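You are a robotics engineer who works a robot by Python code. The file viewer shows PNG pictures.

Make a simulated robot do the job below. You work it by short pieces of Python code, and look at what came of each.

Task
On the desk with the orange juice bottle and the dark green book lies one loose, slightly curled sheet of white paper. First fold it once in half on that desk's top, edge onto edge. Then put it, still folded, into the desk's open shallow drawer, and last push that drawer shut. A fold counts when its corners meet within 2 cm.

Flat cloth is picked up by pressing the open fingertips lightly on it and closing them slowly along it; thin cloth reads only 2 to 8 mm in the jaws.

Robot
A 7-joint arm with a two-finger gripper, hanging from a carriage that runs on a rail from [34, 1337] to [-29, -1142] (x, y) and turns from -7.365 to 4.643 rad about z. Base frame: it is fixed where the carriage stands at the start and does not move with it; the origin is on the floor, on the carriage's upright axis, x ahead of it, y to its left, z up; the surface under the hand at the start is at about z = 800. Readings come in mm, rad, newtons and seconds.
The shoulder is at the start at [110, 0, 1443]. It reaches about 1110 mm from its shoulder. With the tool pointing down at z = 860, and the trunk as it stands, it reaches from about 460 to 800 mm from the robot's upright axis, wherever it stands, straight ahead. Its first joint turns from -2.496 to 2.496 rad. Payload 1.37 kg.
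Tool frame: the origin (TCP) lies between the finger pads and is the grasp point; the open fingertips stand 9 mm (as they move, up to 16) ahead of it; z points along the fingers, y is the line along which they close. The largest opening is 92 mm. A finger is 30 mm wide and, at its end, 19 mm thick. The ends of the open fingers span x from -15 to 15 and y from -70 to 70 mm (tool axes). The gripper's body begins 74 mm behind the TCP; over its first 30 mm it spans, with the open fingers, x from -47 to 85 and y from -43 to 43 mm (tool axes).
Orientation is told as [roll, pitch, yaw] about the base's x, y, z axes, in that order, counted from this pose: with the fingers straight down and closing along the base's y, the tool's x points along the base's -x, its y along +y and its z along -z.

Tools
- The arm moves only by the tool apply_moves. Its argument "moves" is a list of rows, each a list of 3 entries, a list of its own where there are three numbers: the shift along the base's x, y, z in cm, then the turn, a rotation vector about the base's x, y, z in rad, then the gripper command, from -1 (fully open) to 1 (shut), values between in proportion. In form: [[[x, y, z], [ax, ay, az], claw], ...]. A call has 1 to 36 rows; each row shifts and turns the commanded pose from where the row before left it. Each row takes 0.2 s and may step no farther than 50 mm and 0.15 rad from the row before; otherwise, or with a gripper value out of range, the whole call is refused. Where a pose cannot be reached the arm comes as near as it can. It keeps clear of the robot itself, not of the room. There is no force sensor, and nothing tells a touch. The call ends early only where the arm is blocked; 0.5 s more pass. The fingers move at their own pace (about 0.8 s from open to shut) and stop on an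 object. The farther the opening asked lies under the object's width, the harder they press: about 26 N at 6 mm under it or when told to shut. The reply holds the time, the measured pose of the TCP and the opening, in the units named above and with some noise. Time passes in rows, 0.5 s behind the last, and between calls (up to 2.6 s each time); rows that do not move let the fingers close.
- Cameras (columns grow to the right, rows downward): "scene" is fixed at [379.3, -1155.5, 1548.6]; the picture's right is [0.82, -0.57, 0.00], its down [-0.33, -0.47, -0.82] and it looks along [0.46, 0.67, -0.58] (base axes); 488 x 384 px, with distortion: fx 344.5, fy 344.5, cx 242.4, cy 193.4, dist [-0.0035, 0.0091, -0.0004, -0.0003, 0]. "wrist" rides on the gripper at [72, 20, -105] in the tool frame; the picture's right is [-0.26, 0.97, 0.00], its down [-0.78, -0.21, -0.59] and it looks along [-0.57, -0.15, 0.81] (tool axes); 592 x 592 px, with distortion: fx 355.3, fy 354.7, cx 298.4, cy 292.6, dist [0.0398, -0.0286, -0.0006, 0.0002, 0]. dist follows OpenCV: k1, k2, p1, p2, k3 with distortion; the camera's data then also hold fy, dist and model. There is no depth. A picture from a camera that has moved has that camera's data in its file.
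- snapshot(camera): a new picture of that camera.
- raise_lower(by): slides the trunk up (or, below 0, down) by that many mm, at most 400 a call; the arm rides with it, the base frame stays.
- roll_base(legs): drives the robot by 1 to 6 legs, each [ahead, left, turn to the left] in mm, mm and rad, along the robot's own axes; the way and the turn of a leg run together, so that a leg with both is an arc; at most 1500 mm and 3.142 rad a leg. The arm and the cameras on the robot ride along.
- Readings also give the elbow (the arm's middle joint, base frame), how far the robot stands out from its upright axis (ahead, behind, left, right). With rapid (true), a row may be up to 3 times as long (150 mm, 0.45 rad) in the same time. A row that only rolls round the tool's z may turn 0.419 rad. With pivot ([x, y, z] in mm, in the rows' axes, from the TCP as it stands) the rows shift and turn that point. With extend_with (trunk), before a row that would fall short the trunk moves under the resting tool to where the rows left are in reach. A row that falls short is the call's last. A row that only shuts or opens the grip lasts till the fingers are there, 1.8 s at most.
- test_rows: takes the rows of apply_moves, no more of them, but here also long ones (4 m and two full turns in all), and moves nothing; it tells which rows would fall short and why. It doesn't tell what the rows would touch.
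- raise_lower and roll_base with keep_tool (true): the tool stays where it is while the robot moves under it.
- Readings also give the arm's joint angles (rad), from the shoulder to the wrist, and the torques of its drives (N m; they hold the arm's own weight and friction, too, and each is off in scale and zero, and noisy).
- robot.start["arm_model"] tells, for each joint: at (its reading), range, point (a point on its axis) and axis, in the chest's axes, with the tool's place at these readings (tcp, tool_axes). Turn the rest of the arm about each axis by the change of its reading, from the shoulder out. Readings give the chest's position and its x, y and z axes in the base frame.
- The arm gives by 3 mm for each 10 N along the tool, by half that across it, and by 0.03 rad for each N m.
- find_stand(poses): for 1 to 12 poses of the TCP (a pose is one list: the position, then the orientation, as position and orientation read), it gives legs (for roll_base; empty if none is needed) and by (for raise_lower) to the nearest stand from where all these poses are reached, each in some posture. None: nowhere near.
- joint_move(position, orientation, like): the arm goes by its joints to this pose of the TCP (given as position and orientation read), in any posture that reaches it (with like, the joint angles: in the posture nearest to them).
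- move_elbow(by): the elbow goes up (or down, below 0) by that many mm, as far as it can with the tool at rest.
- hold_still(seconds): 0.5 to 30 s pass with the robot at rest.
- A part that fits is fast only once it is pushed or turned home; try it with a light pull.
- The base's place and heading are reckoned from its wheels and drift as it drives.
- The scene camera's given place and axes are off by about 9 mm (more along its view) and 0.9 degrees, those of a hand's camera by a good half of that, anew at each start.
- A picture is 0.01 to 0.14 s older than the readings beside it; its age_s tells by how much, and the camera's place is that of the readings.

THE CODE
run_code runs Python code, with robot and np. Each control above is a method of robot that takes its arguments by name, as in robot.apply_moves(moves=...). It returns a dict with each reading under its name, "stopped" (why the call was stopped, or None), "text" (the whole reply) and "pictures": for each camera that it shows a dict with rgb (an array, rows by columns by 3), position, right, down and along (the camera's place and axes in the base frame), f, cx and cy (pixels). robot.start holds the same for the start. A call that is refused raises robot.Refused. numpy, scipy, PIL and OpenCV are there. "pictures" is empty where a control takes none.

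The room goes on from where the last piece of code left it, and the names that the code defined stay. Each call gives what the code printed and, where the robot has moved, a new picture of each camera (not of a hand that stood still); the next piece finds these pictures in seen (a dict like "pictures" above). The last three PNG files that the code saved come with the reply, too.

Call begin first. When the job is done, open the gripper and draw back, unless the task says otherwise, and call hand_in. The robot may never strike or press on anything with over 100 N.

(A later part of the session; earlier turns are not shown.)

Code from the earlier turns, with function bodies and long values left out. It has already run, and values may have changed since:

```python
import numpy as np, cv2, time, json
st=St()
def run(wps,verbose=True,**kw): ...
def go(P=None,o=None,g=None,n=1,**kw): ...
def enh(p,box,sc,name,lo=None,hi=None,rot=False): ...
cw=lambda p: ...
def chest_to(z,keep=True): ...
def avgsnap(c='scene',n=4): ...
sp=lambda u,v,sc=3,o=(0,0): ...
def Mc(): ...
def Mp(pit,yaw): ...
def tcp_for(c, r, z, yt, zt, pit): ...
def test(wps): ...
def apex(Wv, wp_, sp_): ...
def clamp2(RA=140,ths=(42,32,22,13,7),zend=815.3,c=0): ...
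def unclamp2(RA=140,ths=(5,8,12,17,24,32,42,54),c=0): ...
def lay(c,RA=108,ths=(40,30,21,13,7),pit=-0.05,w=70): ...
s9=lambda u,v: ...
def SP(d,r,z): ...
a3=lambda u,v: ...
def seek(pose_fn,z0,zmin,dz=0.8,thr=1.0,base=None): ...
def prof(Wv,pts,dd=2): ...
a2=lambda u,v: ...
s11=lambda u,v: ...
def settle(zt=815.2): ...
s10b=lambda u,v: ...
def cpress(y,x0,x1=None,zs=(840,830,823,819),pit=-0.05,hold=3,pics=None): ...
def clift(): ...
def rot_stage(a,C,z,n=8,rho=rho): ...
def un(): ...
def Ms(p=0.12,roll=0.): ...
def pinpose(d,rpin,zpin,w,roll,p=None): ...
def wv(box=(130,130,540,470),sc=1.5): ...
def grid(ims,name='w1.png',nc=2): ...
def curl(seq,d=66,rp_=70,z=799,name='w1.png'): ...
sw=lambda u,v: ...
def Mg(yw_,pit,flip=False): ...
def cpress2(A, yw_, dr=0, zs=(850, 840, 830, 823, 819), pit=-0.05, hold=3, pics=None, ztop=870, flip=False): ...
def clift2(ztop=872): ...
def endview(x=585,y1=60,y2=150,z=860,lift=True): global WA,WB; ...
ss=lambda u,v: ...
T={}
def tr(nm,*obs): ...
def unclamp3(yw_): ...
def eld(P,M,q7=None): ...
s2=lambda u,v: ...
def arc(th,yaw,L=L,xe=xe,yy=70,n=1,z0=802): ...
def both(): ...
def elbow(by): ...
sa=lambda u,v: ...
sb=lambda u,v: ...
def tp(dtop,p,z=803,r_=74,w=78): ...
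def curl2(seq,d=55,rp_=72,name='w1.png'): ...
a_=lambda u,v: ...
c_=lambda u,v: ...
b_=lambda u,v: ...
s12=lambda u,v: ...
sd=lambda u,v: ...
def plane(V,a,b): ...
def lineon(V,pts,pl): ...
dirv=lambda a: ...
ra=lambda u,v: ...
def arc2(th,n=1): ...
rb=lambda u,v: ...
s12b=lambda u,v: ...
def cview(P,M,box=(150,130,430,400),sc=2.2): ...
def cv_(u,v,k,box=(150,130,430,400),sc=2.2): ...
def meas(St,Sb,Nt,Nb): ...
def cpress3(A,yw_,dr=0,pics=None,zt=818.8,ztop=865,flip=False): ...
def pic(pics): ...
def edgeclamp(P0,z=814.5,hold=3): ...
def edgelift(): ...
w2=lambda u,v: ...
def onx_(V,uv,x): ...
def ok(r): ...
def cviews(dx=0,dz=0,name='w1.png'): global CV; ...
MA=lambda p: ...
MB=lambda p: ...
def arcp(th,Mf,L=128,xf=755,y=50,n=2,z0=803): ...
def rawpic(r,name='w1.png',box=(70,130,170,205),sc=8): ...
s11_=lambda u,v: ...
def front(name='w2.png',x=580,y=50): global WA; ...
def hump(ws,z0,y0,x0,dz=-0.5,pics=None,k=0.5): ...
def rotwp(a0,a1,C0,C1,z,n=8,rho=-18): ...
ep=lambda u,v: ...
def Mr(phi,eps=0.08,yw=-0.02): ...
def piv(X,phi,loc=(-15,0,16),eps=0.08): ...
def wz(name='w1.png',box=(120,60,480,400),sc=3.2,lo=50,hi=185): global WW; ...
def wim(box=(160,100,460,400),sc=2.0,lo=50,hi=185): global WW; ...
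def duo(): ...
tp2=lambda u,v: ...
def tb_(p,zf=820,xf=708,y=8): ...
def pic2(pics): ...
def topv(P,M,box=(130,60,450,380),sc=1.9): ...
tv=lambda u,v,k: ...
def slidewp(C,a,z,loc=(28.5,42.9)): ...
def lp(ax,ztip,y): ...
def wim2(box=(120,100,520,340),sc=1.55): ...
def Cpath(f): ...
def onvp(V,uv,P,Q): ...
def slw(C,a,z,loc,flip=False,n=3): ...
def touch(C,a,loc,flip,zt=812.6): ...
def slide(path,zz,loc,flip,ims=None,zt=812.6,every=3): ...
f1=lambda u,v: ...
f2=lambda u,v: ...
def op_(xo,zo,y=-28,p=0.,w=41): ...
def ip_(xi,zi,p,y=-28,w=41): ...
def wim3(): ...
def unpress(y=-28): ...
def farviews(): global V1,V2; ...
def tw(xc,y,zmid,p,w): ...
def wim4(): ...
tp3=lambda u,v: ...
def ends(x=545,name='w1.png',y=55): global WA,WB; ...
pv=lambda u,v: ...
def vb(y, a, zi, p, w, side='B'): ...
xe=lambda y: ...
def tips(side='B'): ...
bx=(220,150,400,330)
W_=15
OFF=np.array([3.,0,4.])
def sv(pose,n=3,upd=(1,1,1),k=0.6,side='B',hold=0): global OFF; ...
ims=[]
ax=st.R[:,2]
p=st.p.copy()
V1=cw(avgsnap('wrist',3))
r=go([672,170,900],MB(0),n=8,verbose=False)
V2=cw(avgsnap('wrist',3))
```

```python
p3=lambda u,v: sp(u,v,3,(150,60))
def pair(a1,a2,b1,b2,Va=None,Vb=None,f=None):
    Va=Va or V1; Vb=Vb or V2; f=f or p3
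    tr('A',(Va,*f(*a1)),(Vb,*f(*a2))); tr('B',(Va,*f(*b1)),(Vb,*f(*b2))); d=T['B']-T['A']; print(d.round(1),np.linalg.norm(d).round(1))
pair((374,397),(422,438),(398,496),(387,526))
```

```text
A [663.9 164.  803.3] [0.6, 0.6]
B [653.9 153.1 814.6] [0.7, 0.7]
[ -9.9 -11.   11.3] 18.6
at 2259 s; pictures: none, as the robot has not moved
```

```python
W_=11; OFF=np.array([2.5,0,3.3])
sv(vb(140,13.4,850,0,W_),n=6,hold=4); sv(vb(140,13.4,822,0,W_)); sv(vb(140,13.4,809,0,W_),k=0.4)
sv(vb(140,13.4,801,0,W_),k=0.3); ims=[wim(bx,3.3)]
sv(vb(140,7,800.5,0,W_),n=4,k=0.3); ims.append(wim(bx,3.3)); print(OFF)
grid(ims)
```

```text
w 10.7 inner 13.2 850.6 outer 2.5 850.7 y 141.0 tau [20.67, -12.03, 5.12]
w 10.7 inner 13.1 820.5 outer 2.4 820.6 y 139.0 tau [24.07, -10.78, 4.5]
w 10.7 inner 12.9 809.4 outer 2.2 809.4 y 140.0 tau [23.29, -10.62, 6.1]
w 10.7 inner 12.3 802.5 outer 1.6 802.6 y 138.0 tau [22.55, -11.34, 6.03]
w 10.7 inner 6.6 801.5 outer -4.1 801.5 y 138.0 tau [20.84, -9.79, 5.16]
[3.    0.837 2.884]
at 2265 s; pictures: scene, wrist, w1.png
```

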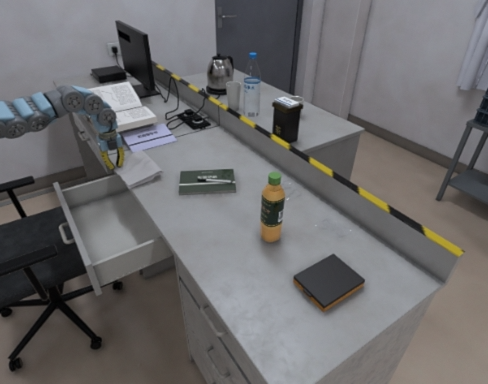

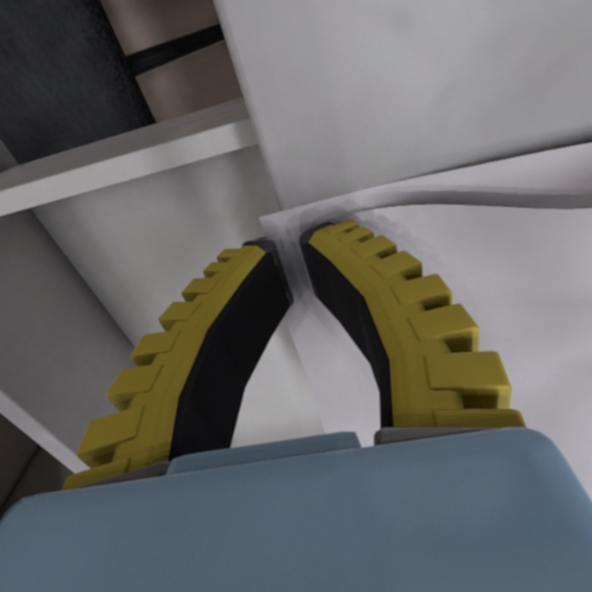

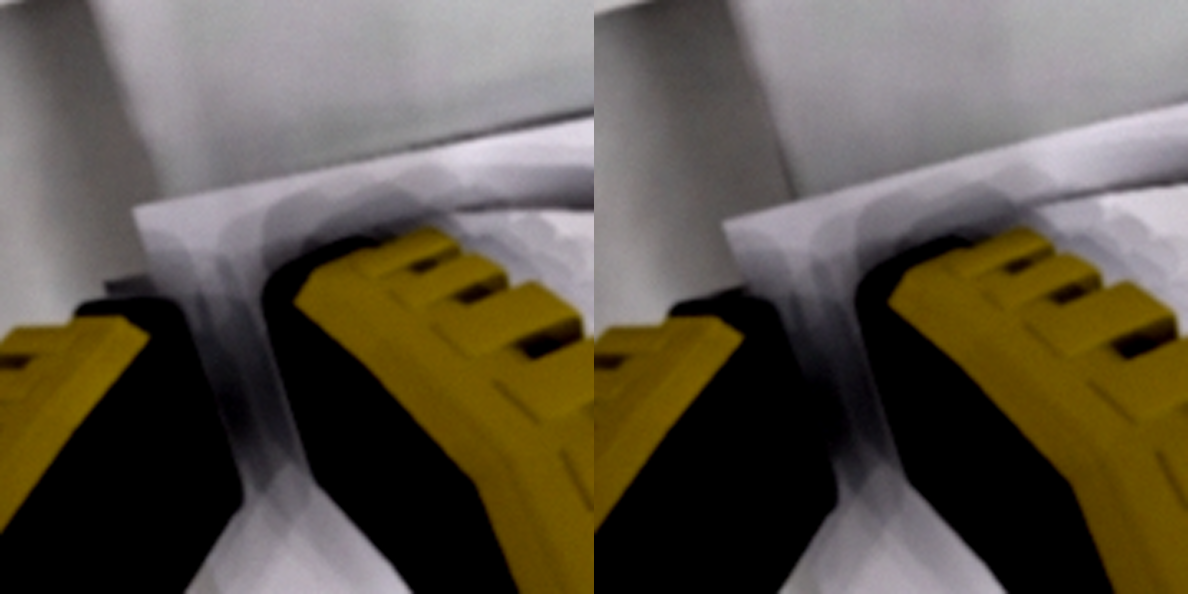

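```python
ims=[]
for p in (-0.3,-0.55,-0.8):
    sv(vb(140,6.5,800.3,p,W_),n=5,k=0.25); ims.append(wim(bx,3.3))
print(OFF); grid(ims)
```

```text
w 10.7 inner 4.9 801.2 outer -5.4 798.1 y 140.0 tau [14.7, -7.44, 1.91]
w 11.4 inner 6.1 802.7 outer -3.7 796.8 y 139.0 tau [8.02, -4.34, -5.14]
w 11.4 inner 3.8 802.3 outer -4.2 794.1 y 141.0 tau [14.97, -5.44, 0.18]
[4.173 0.681 1.576]
at 2271 s; pictures: scene, wrist, w1.png
```

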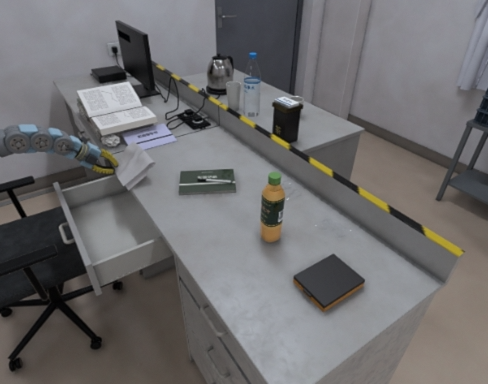

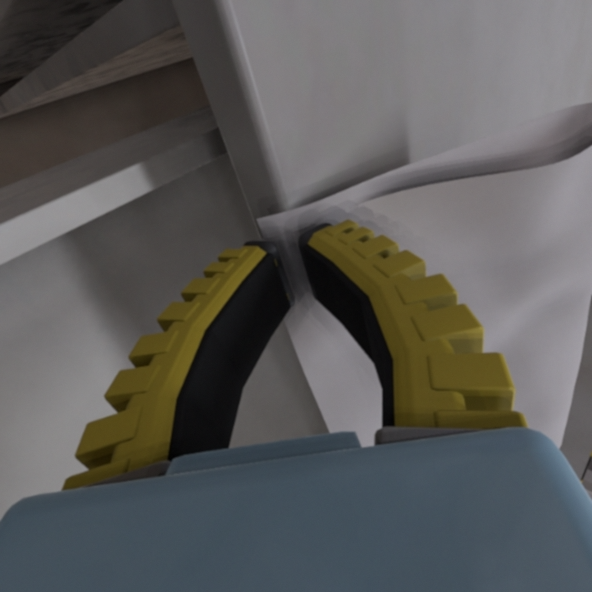

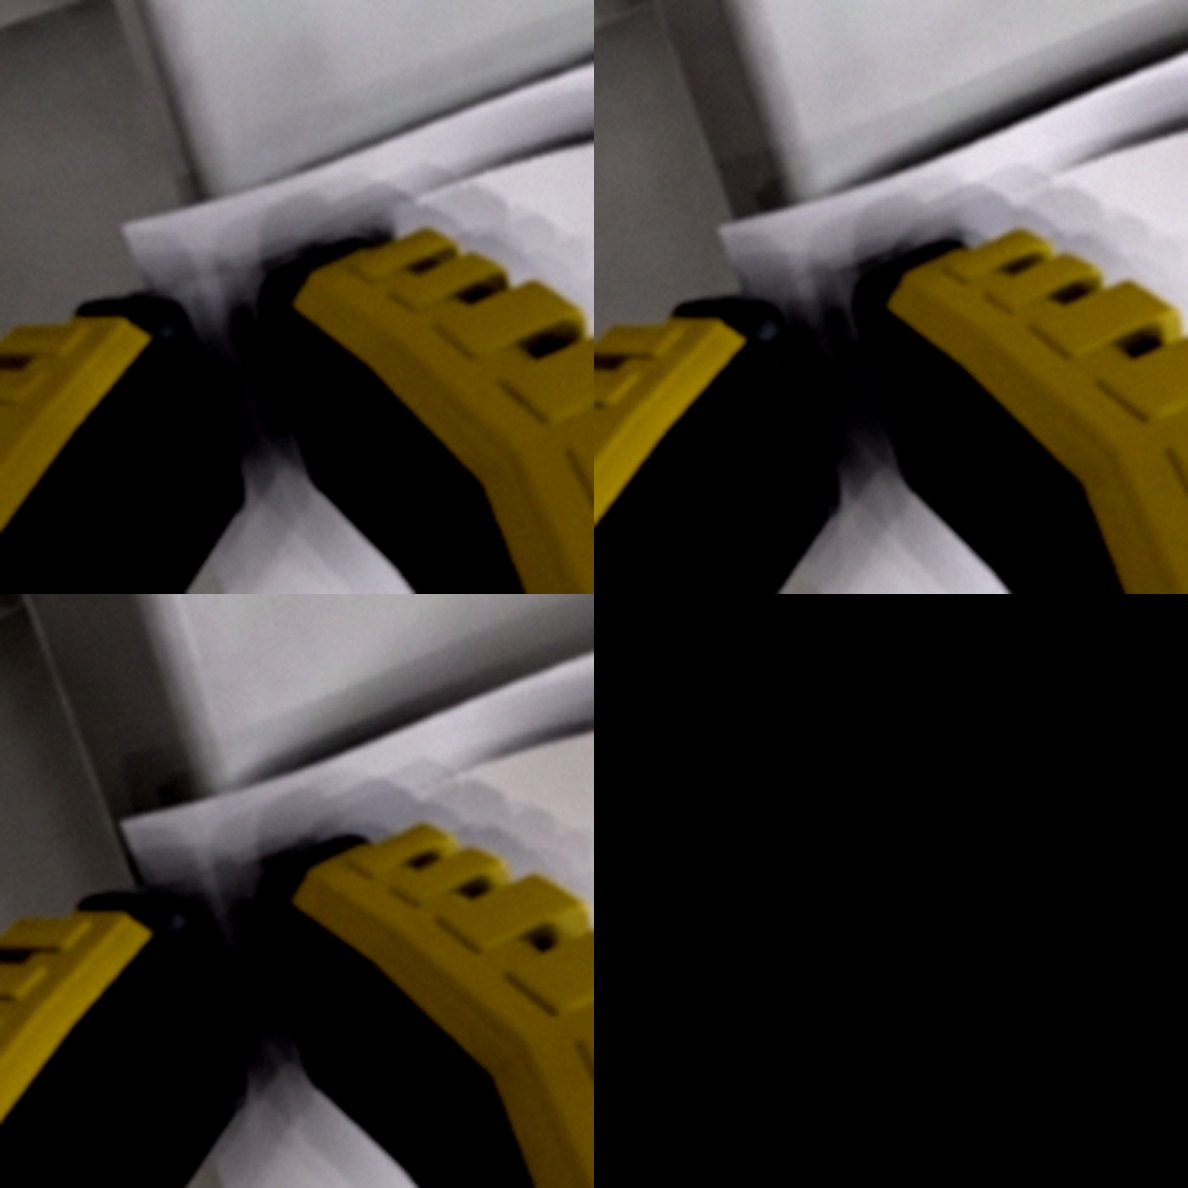

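```python
OFF=np.array([3.3,0.5,3.0]); ims=[]
for p,a,z in ((-0.6,5,802),(-0.35,6,802),(-0.1,7,801.5),(0,10,801.5)):
    sv(vb(140,a,z,p,W_),n=5,k=0.0); ims.append(wim((150,80,500,380),1.7))
grid(ims)
```

```text
w 10.9 inner 4.8 801.9 outer -4.2 795.8 y 140.0 tau [13.08, -7.39, 3.25]
w 10.9 inner 6.1 802.5 outer -4.1 798.8 y 141.0 tau [17.56, -9.08, 4.57]
w 10.9 inner 6.4 801.1 outer -4.5 800.1 y 140.0 tau [18.0, -10.59, 5.52]
w 10.9 inner 9.4 801.2 outer -1.5 801.2 y 140.0 tau [21.18, -11.16, 5.39]
at 2279 s; pictures: scene, wrist, w1.png
```

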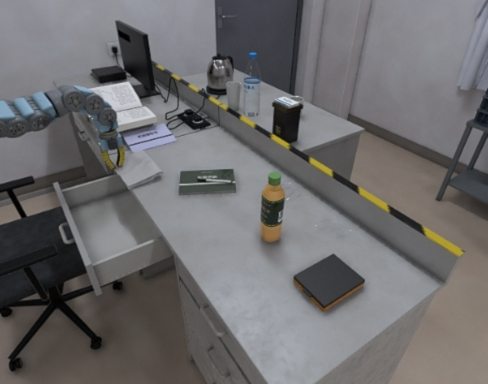

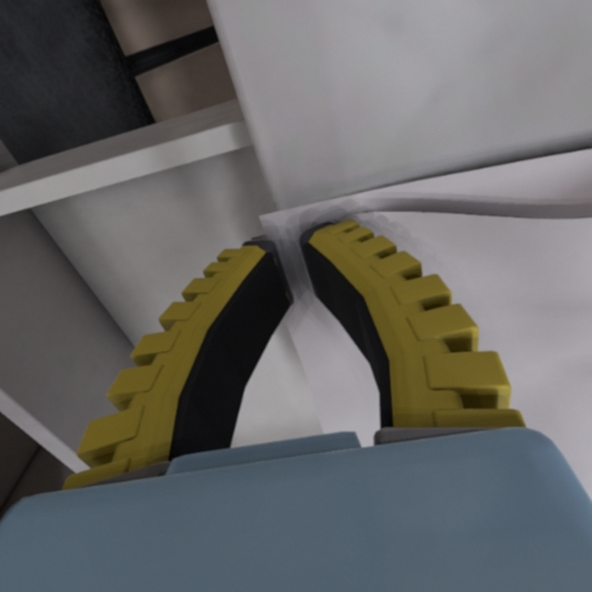

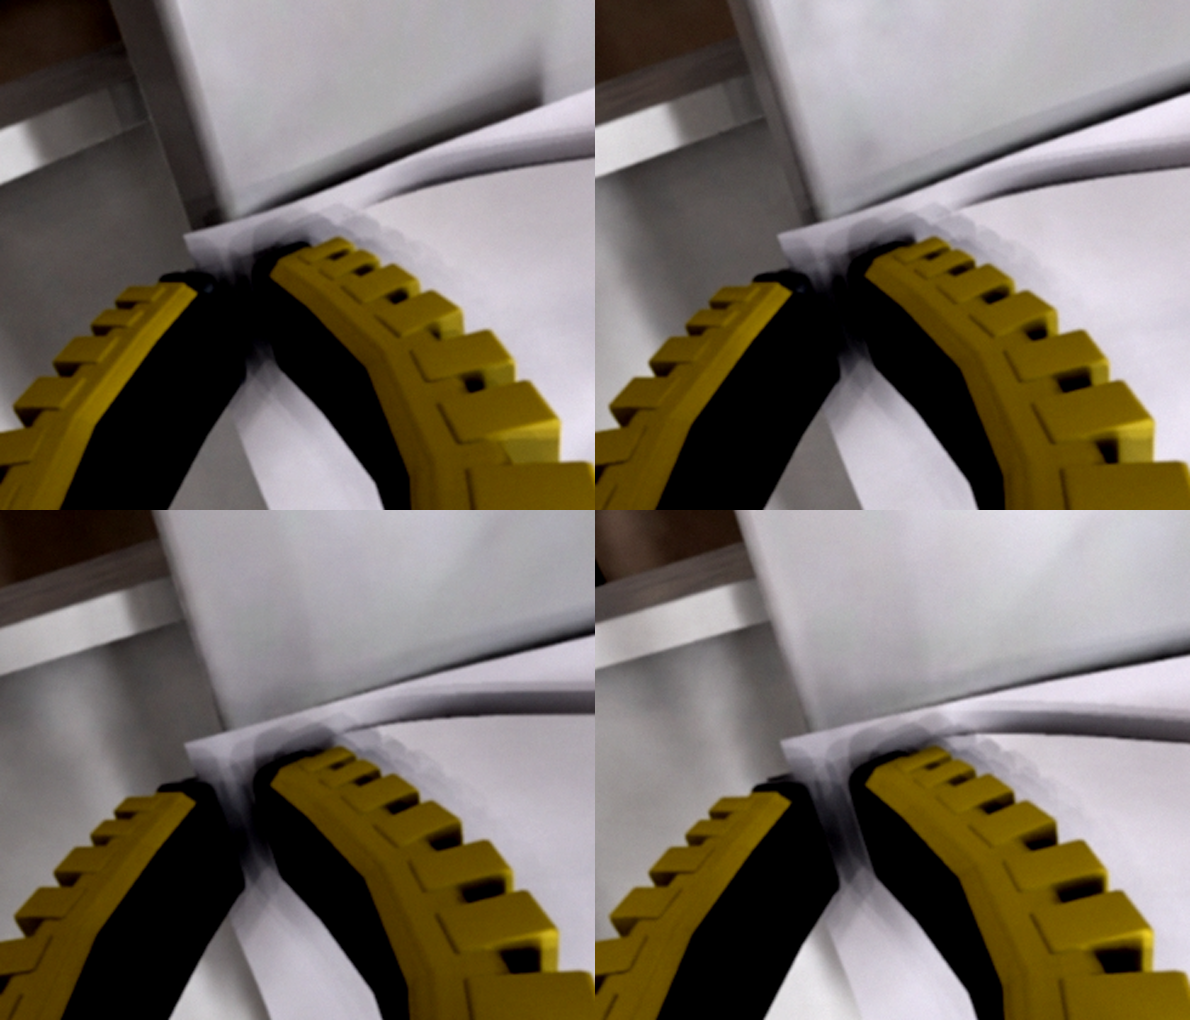

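```python
r=edgelift(); assert ok(r)
r=go([672,170,900],MB(0),g=-1,n=6,verbose=False); assert ok(r)
V1=cw(avgsnap('wrist',3)); enh(V1,(60,0,540,420),2.4,'w1.png',50,190)
r=go([672,60,900],MB(0),n=6,verbose=False); assert ok(r)
V2=cw(avgsnap('wrist',3)); enh(V2,(60,0,540,420),2.4,'w2.png',50,190)
```

```text
at 2287 s; pictures: scene, wrist, w1.png, w2.png
```

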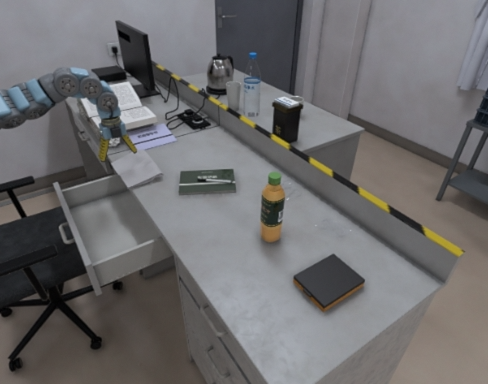

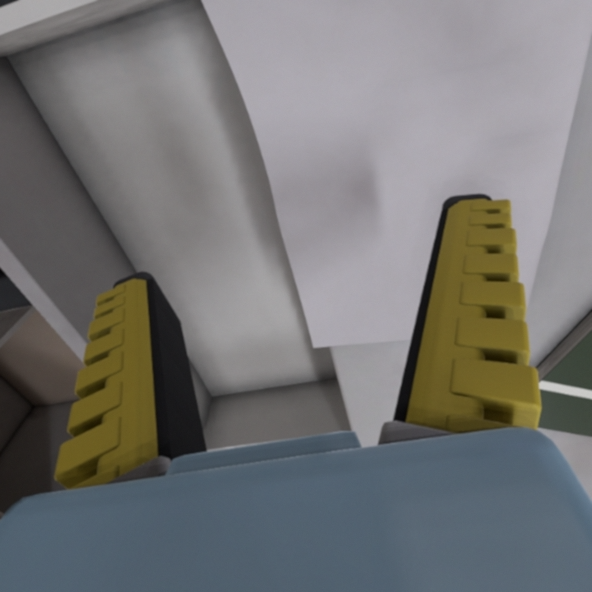

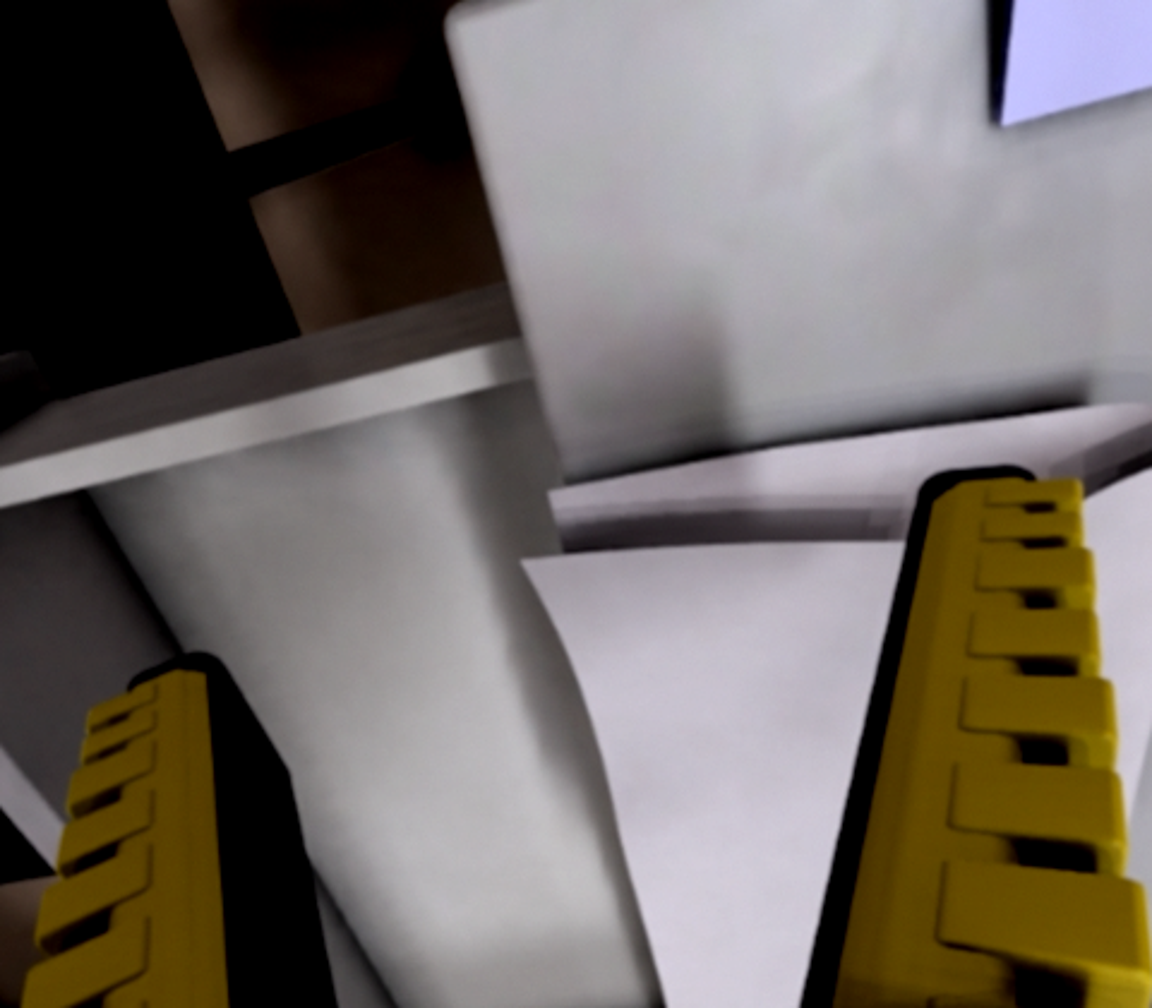

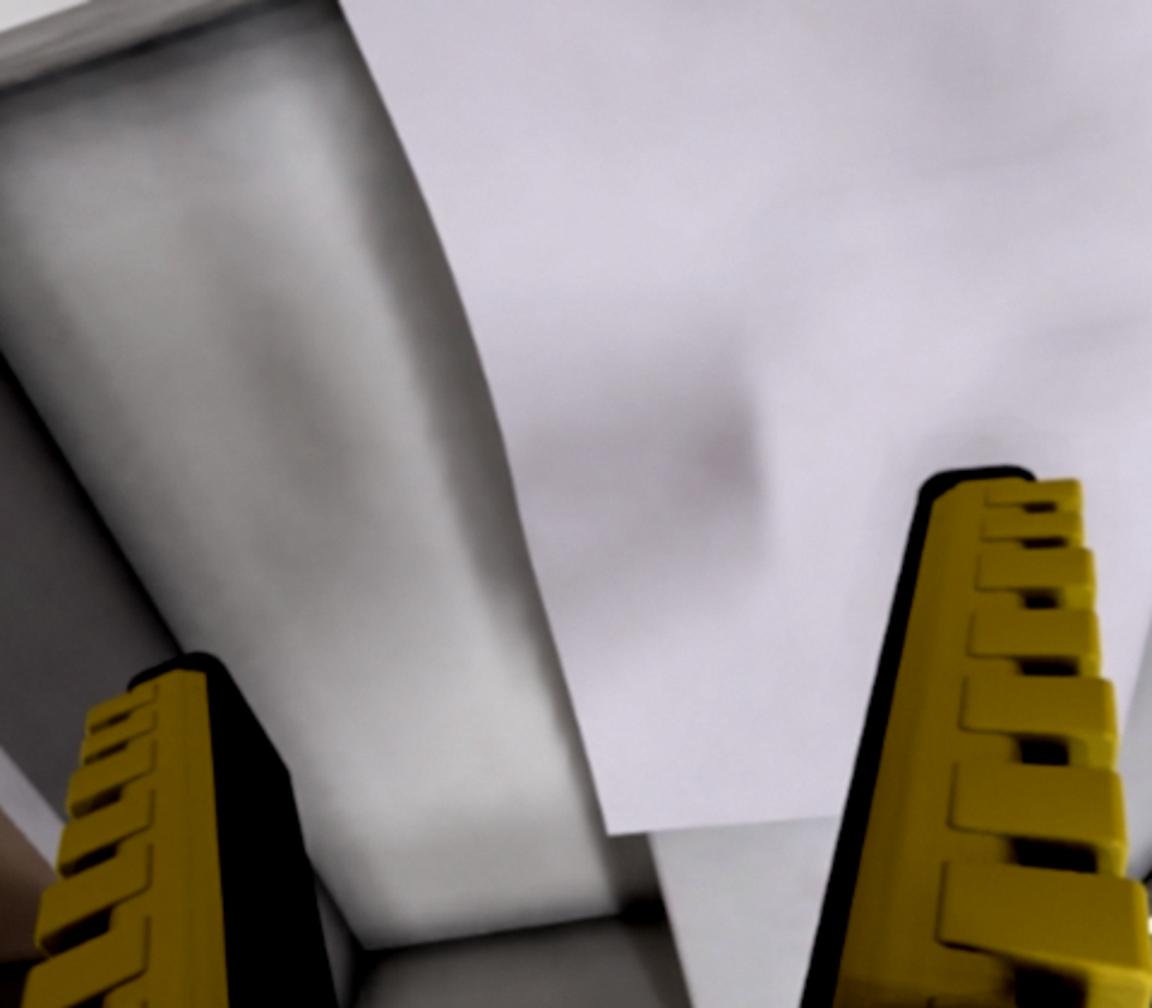

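```python
W_=25; OFF=np.array([2.5,0,2.5])
sv(vb(50,50,850,0,W_),n=6,hold=3); sv(vb(50,50,820,0,W_),k=0.4); sv(vb(50,50,808,0,W_),k=0.4); sv(vb(50,50,802,0,W_),k=0.3)
sv(vb(50,45,802,0,W_),k=0.3); sv(vb(50,39.5,802,0,W_),k=0.3)
sv(vb(50,39.5,812,0,W_),k=0.3); sv(vb(50,39.5,850,0,W_),k=0.3)
sv(vb(140,19,850,0,W_),n=6,k=0.4); ims=[wim(bx,3.3)]
sv(vb(140,19,820,0,W_),k=0.4); sv(vb(140,19,808,0,W_),k=0.4); sv(vb(140,19,801.5,0,W_),k=0.2); ims.append(wim(bx,3.3)); grid(ims); print(OFF)
```

```text
w 24.9 inner 51.6 849.3 outer 26.7 849.4 y 50.0 tau [20.85, -13.36, 6.32]
w 24.9 inner 48.0 819.4 outer 23.1 819.5 y 50.0 tau [21.03, -12.11, 5.49]
w 24.9 inner 49.1 807.2 outer 24.2 807.3 y 49.0 tau [22.29, -12.56, 5.47]
w 24.9 inner 48.5 801.3 outer 23.6 801.4 y 50.0 tau [19.01, -11.25, 3.69]
w 24.9 inner 45.9 801.9 outer 21.0 802.0 y 48.0 tau [20.58, -11.33, 5.09]
w 24.9 inner 40.5 802.2 outer 15.6 802.3 y 51.0 tau [18.1, -11.03, 1.85]
w 24.9 inner 39.8 811.7 outer 14.9 811.8 y 50.0 tau [20.71, -11.98, 7.17]
w 24.9 inner 38.8 850.5 outer 13.9 850.6 y 53.0 tau [23.17, -9.33, 6.01]
w 24.9 inner 17.3 848.9 outer -7.6 849.0 y 141.0 tau [22.68, -9.01, 6.05]
w 24.9 inner 17.7 820.2 outer -7.2 820.4 y 140.0 tau [23.49, -10.37, 4.77]
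w 24.9 inner 19.4 808.1 outer -5.5 808.2 y 139.0 tau [22.32, -10.81, 6.17]
w 24.9 inner 20.0 801.6 outer -4.9 801.7 y 140.0 tau [21.86, -10.36, 5.4]
[3.027 0.071 3.654]
at 2302 s; pictures: scene, wrist, w1.png
```

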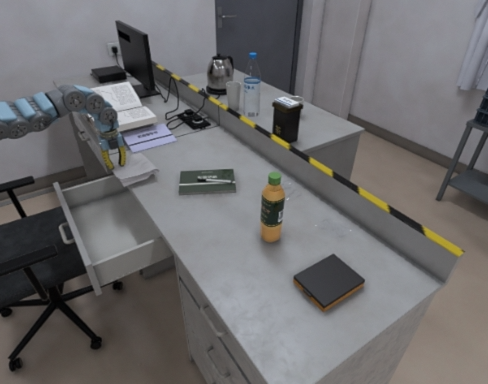

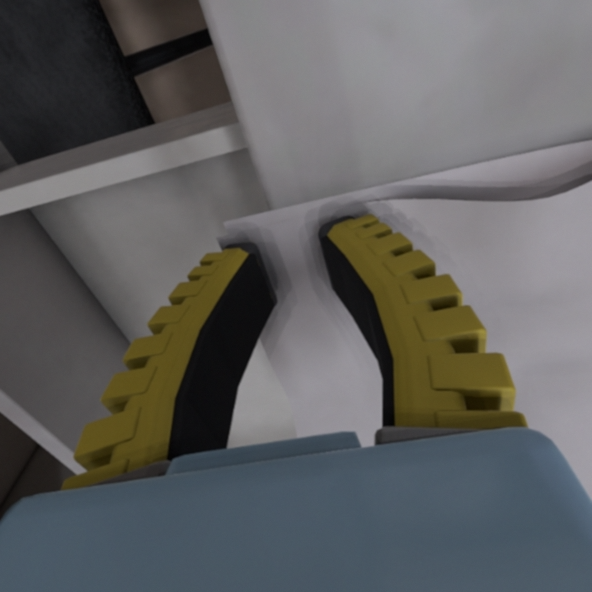

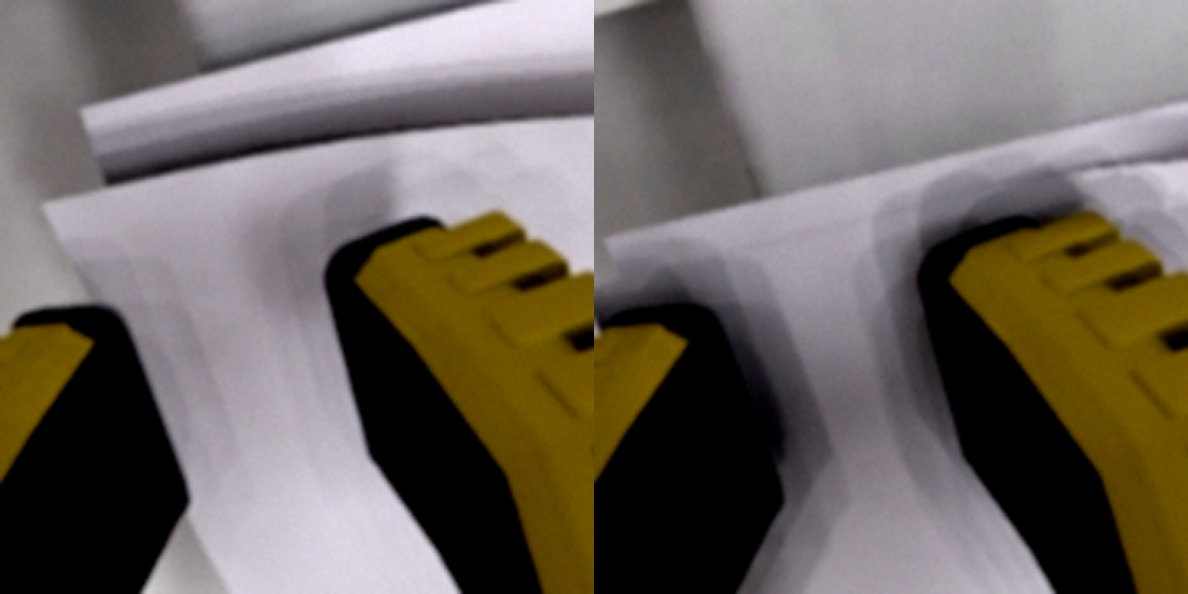

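```python
ims=[]; bx2=(190,120,430,340)
for p in (-0.2,-0.35,-0.5,-0.62):
    sv(vb(140,18.5,801.3,p,W_),n=4,k=0.15); ims.append(wim(bx2,2.5))
print(OFF); grid(ims)
```

```text
w 24.9 inner 19.9 801.4 outer -4.5 796.7 y 139.0 tau [20.35, -10.13, 0.01]
w 24.9 inner 18.2 800.3 outer -5.2 791.8 y 141.0 tau [17.92, -9.09, 5.57]
w 24.9 inner 18.9 802.1 outer -3.0 790.2 y 140.0 tau [17.63, -9.31, 6.08]
w 24.9 inner 18.0 802.4 outer -2.3 788.0 y 140.0 tau [17.74, -8.64, 6.9]
[2.806 0.068 3.456]
at 2309 s; pictures: scene, wrist, w1.png
```

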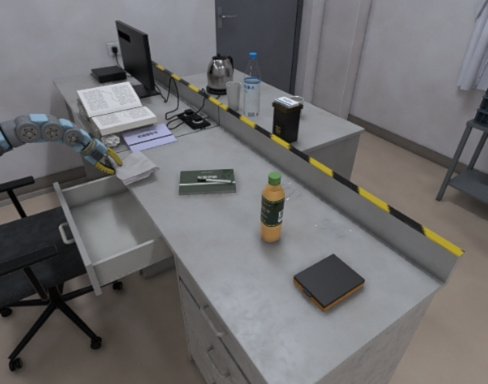

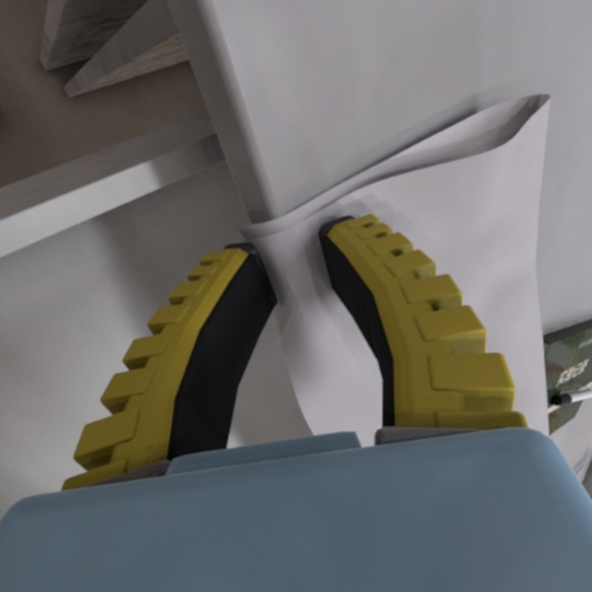

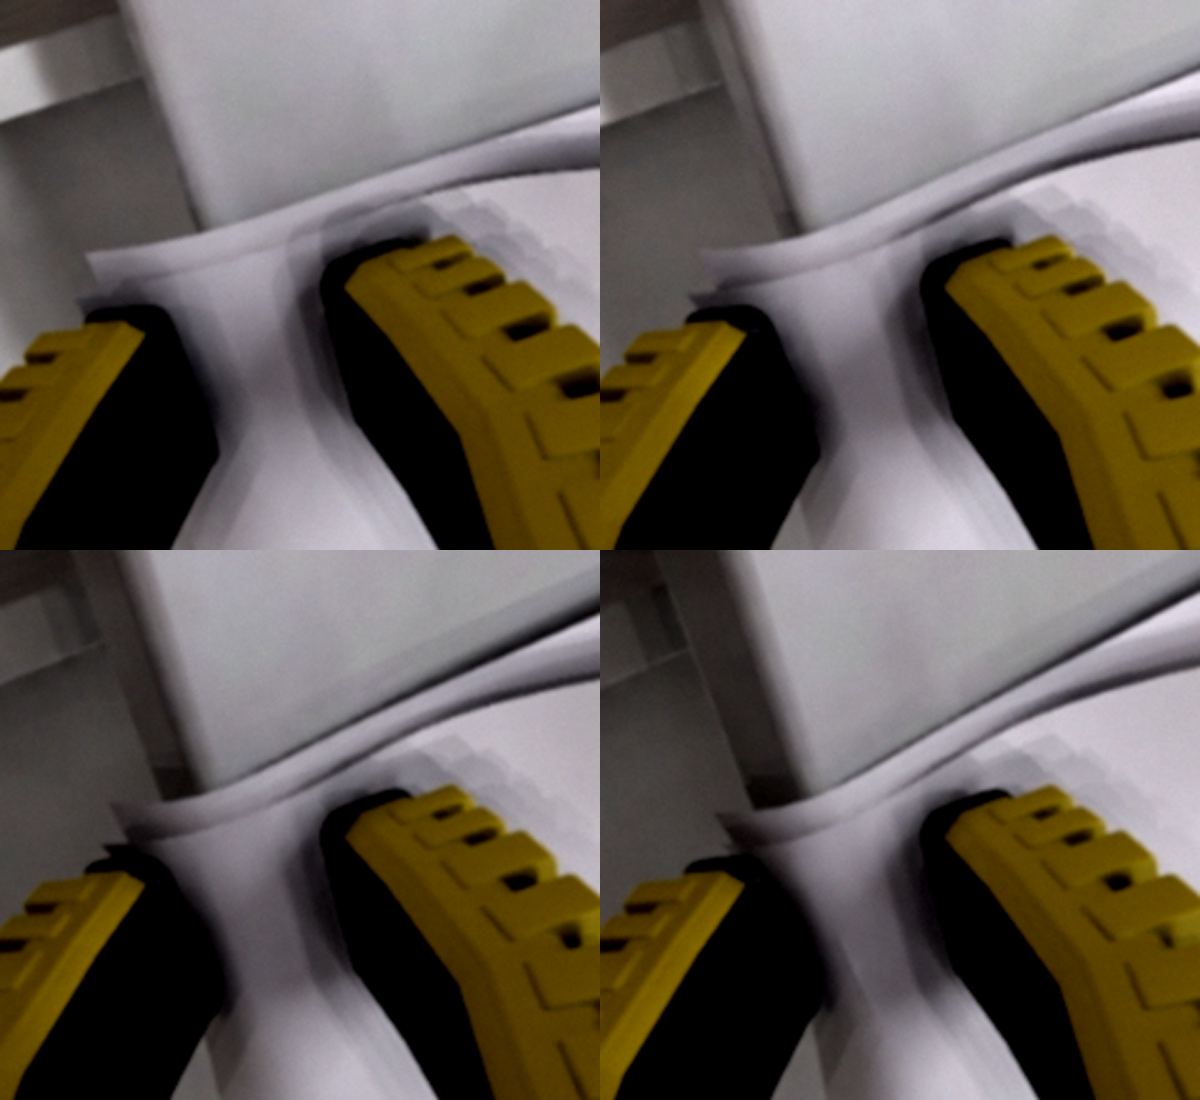

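```python
ims=[]
for a,z,p in ((19.5,800,-0.58),(21,799.5,-0.55)):
    sv(vb(140,a,z,p,W_),n=3,k=0.0); ims.append(wim(bx2,2.5))
print(OFF); grid(ims)
```

```text
w 24.9 inner 19.3 799.2 outer -1.6 785.7 y 139.0 tau [17.54, -8.66, 6.28]
w 24.9 inner 21.0 798.7 outer -0.2 785.7 y 140.0 tau [16.78, -8.54, 5.03]
[2.806 0.068 3.456]
at 2312 s; pictures: scene, wrist, w1.png
```

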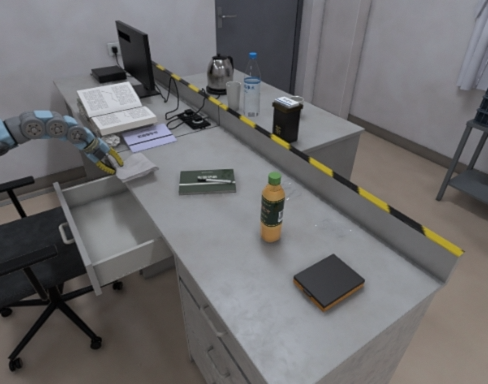

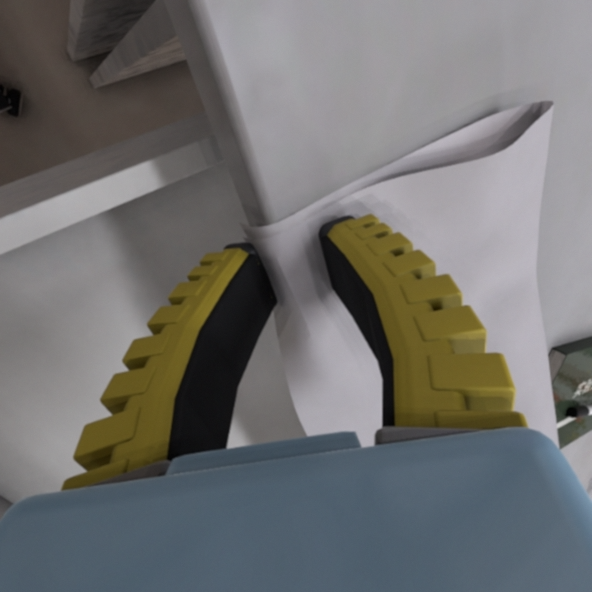

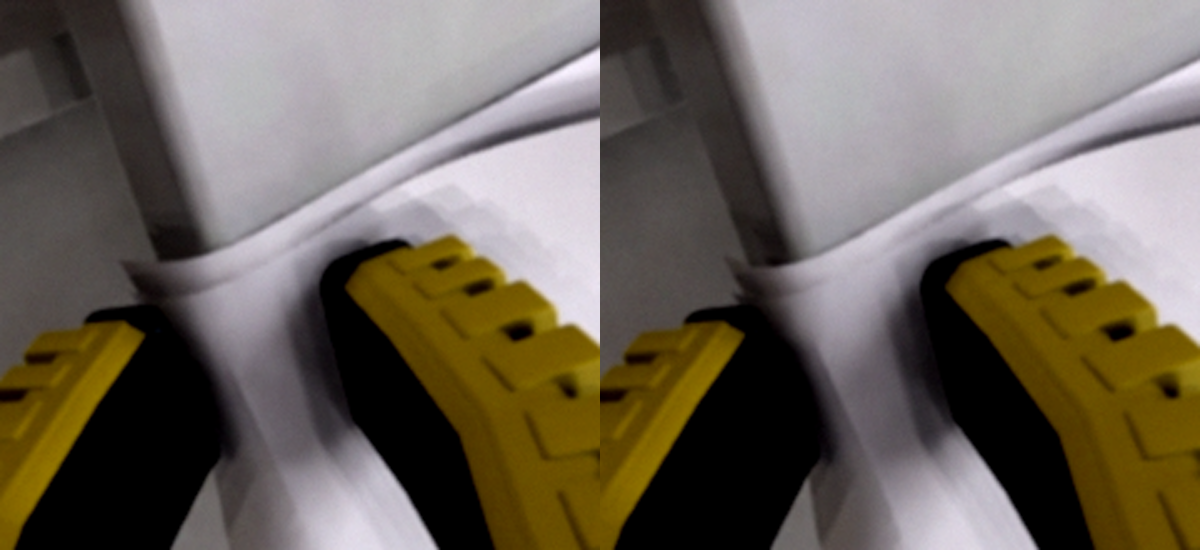

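```python
ims=[]
sv(vb(140,20.5,799,-0.6,20),n=4,k=0.0,hold=2); ims.append(wim(bx2,2.5))
grid(ims,nc=1)
```

```text
w 20.1 inner 20.2 799.2 outer 3.6 787.8 y 139.0 tau [11.63, -8.36, 2.26]
at 2313 s; pictures: scene, wrist, w1.png
```

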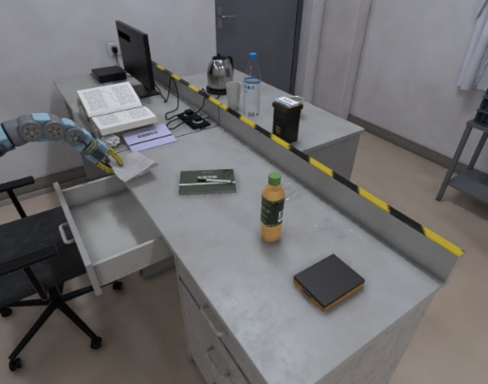

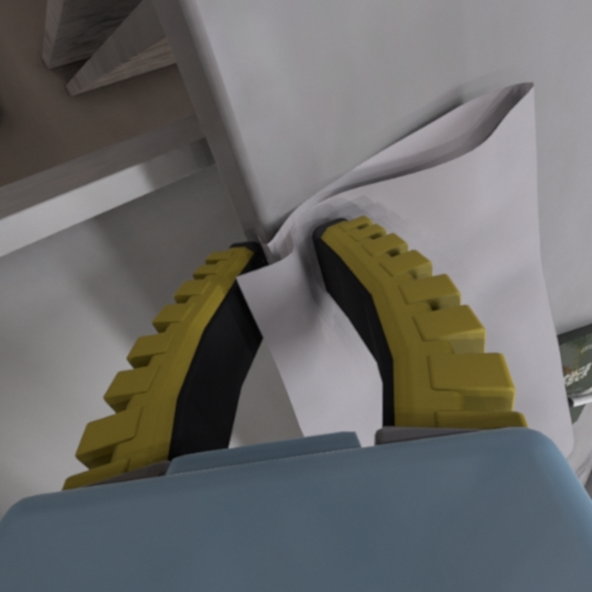

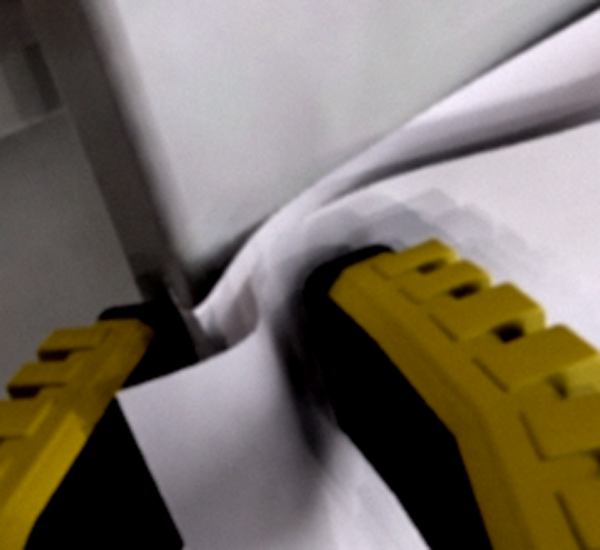

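```python
r=run([vb(140,19,802,-0.6,30)+(4,),vb(140,17,808,-0.6,40)+(4,),vb(140,12,820,-0.6,50)+(4,),vb(140,2,840,-0.6,60)+(4,)],verbose=False); assert ok(r)
def cornerviews(y=150,side='B'):
    global V1,V2
    P,M,g=vb(y,-20,850,-0.8,15,side)
    r=run([(P,M,-1,6),(None,None,None,2)],verbose=False); assert ok(r)
    V1=cw(avgsnap('wrist',3)); enh(V1,(150,60,550,400),3,'w1.png',50,190)
    r=go([672,y+(20 if side=='B' else -20),900],MB(0) if side=='B' else MA(0),n=8,verbose=False); assert ok(r)
    V2=cw(avgsnap('wrist',3)); enh(V2,(150,60,550,400),3,'w2.png',50,190)
cornerviews()
```

```text
at 2321 s; pictures: scene, wrist, w1.png, w2.png
```

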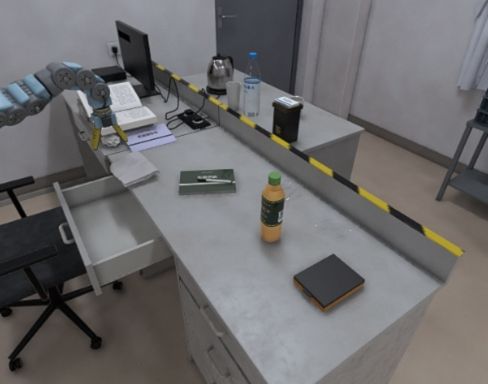

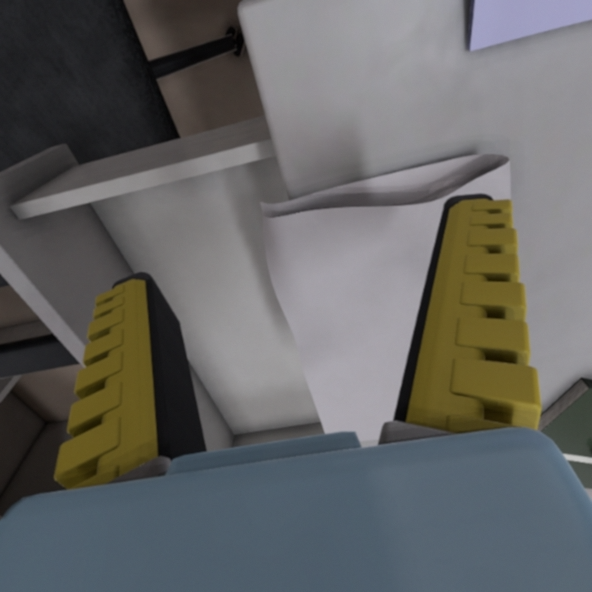

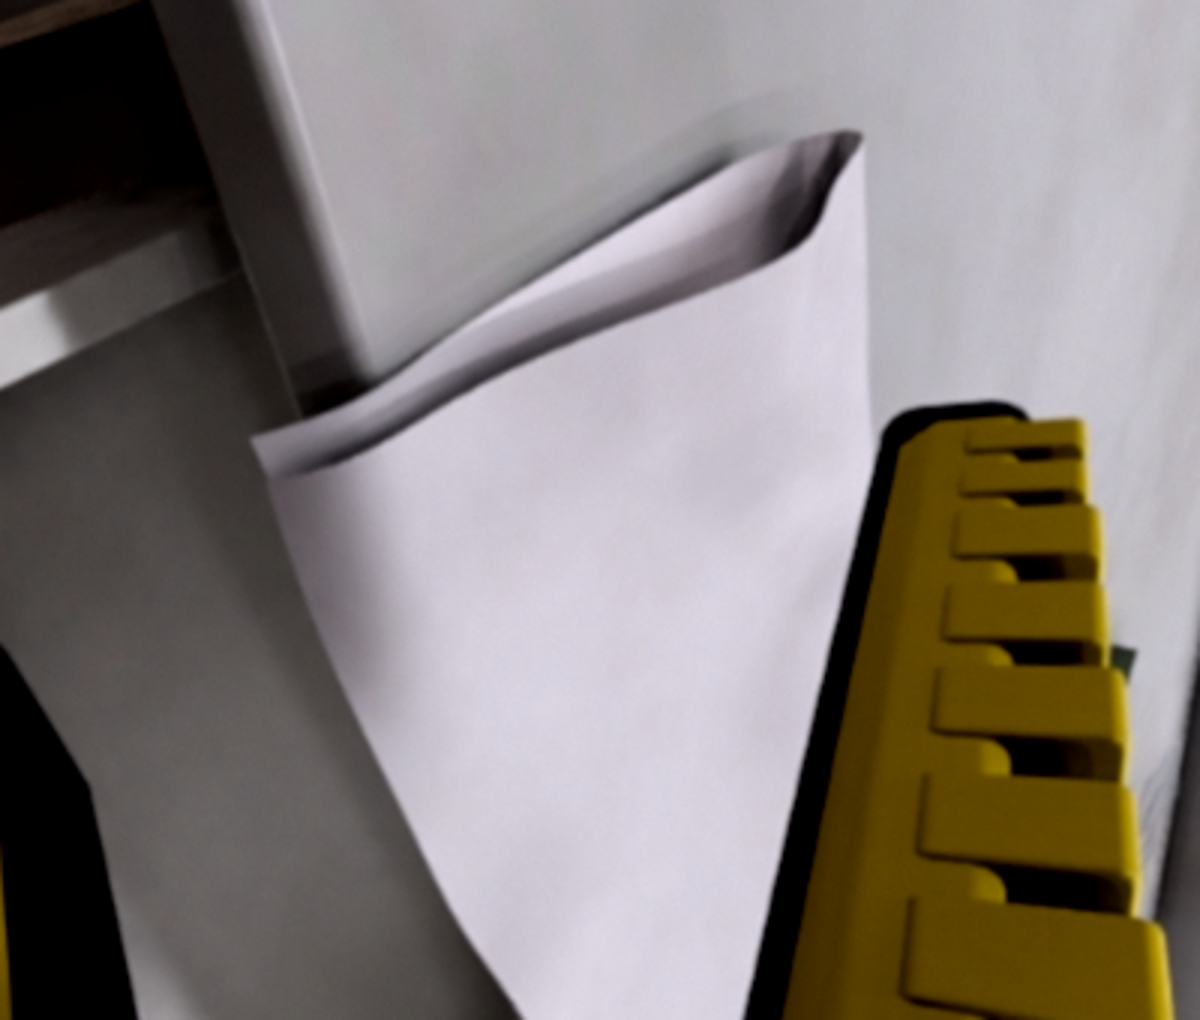

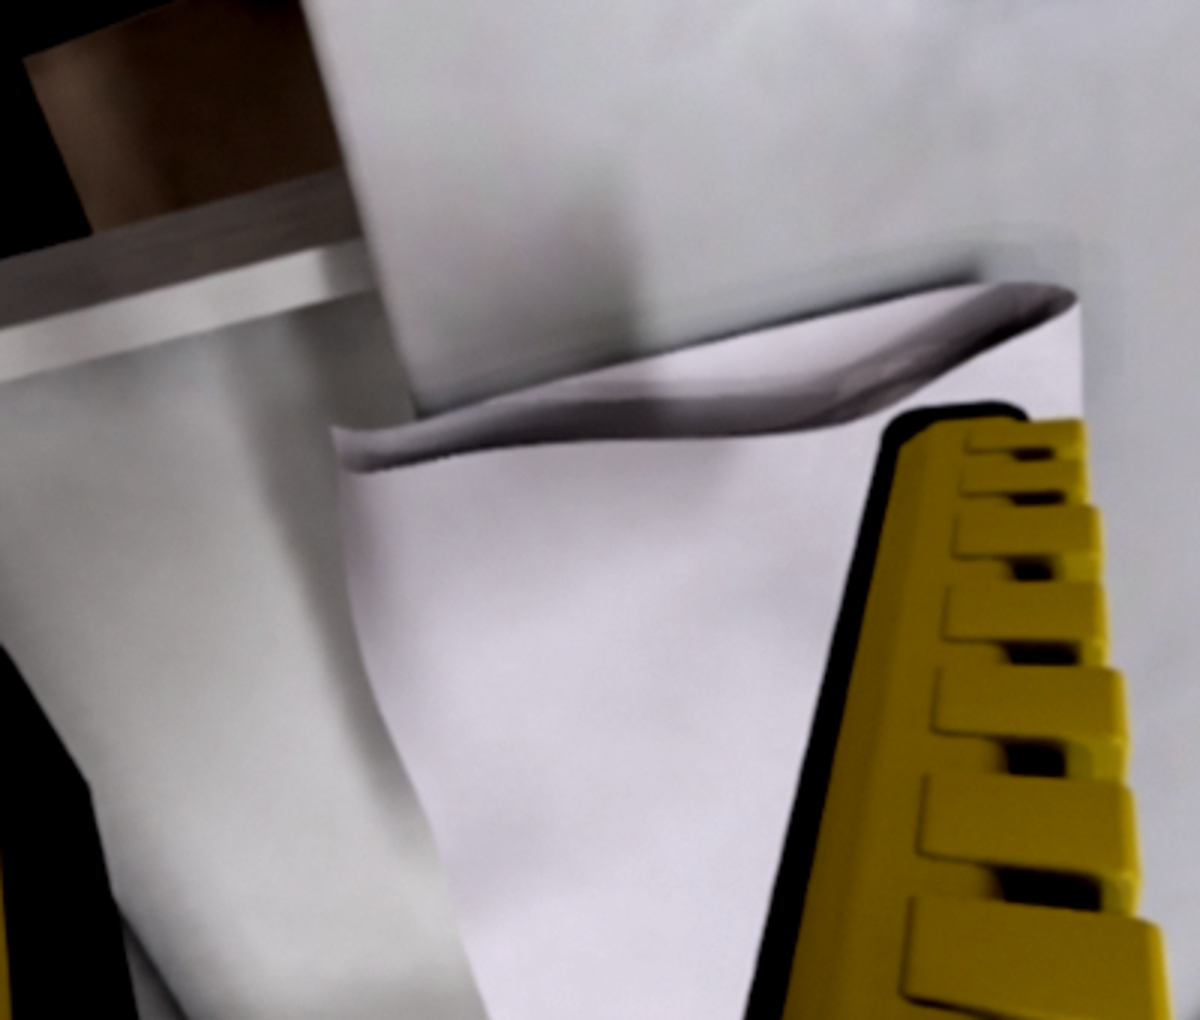

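```python
pair((250,439),(330,425),(268,479),(340,466))
r=go([640,60,910],Mp(-0.3,0),n=12,verbose=False); assert ok(r)
chest_to(1430)
cviews(-25,0); front(x=560)
```

```text
A [645.5 166.8 792.2] [1.3, 1.3]
B [645.  159.3 793.6] [0.5, 0.5]
[-0.5 -7.5  1.4] 7.7
drift [-5.2 -1.5 -5.4]
t 2324.9 pos [634.8, 58.5, 904.6] ori [-0.005, -0.298, -0.001] w 92.2 stop None
  q [0.124, 0.082, -0.471, 0.478, -0.925, -0.576, -0.393] tau [-1.02, 19.32, -7.99, 4.08, 0.14, 0.48, -0.31] elbow [351.3, 144.3, 1106.4] trunk [-349.0, 232.0]
at 2334 s; pictures: scene, wrist, w1.png, w2.png
```

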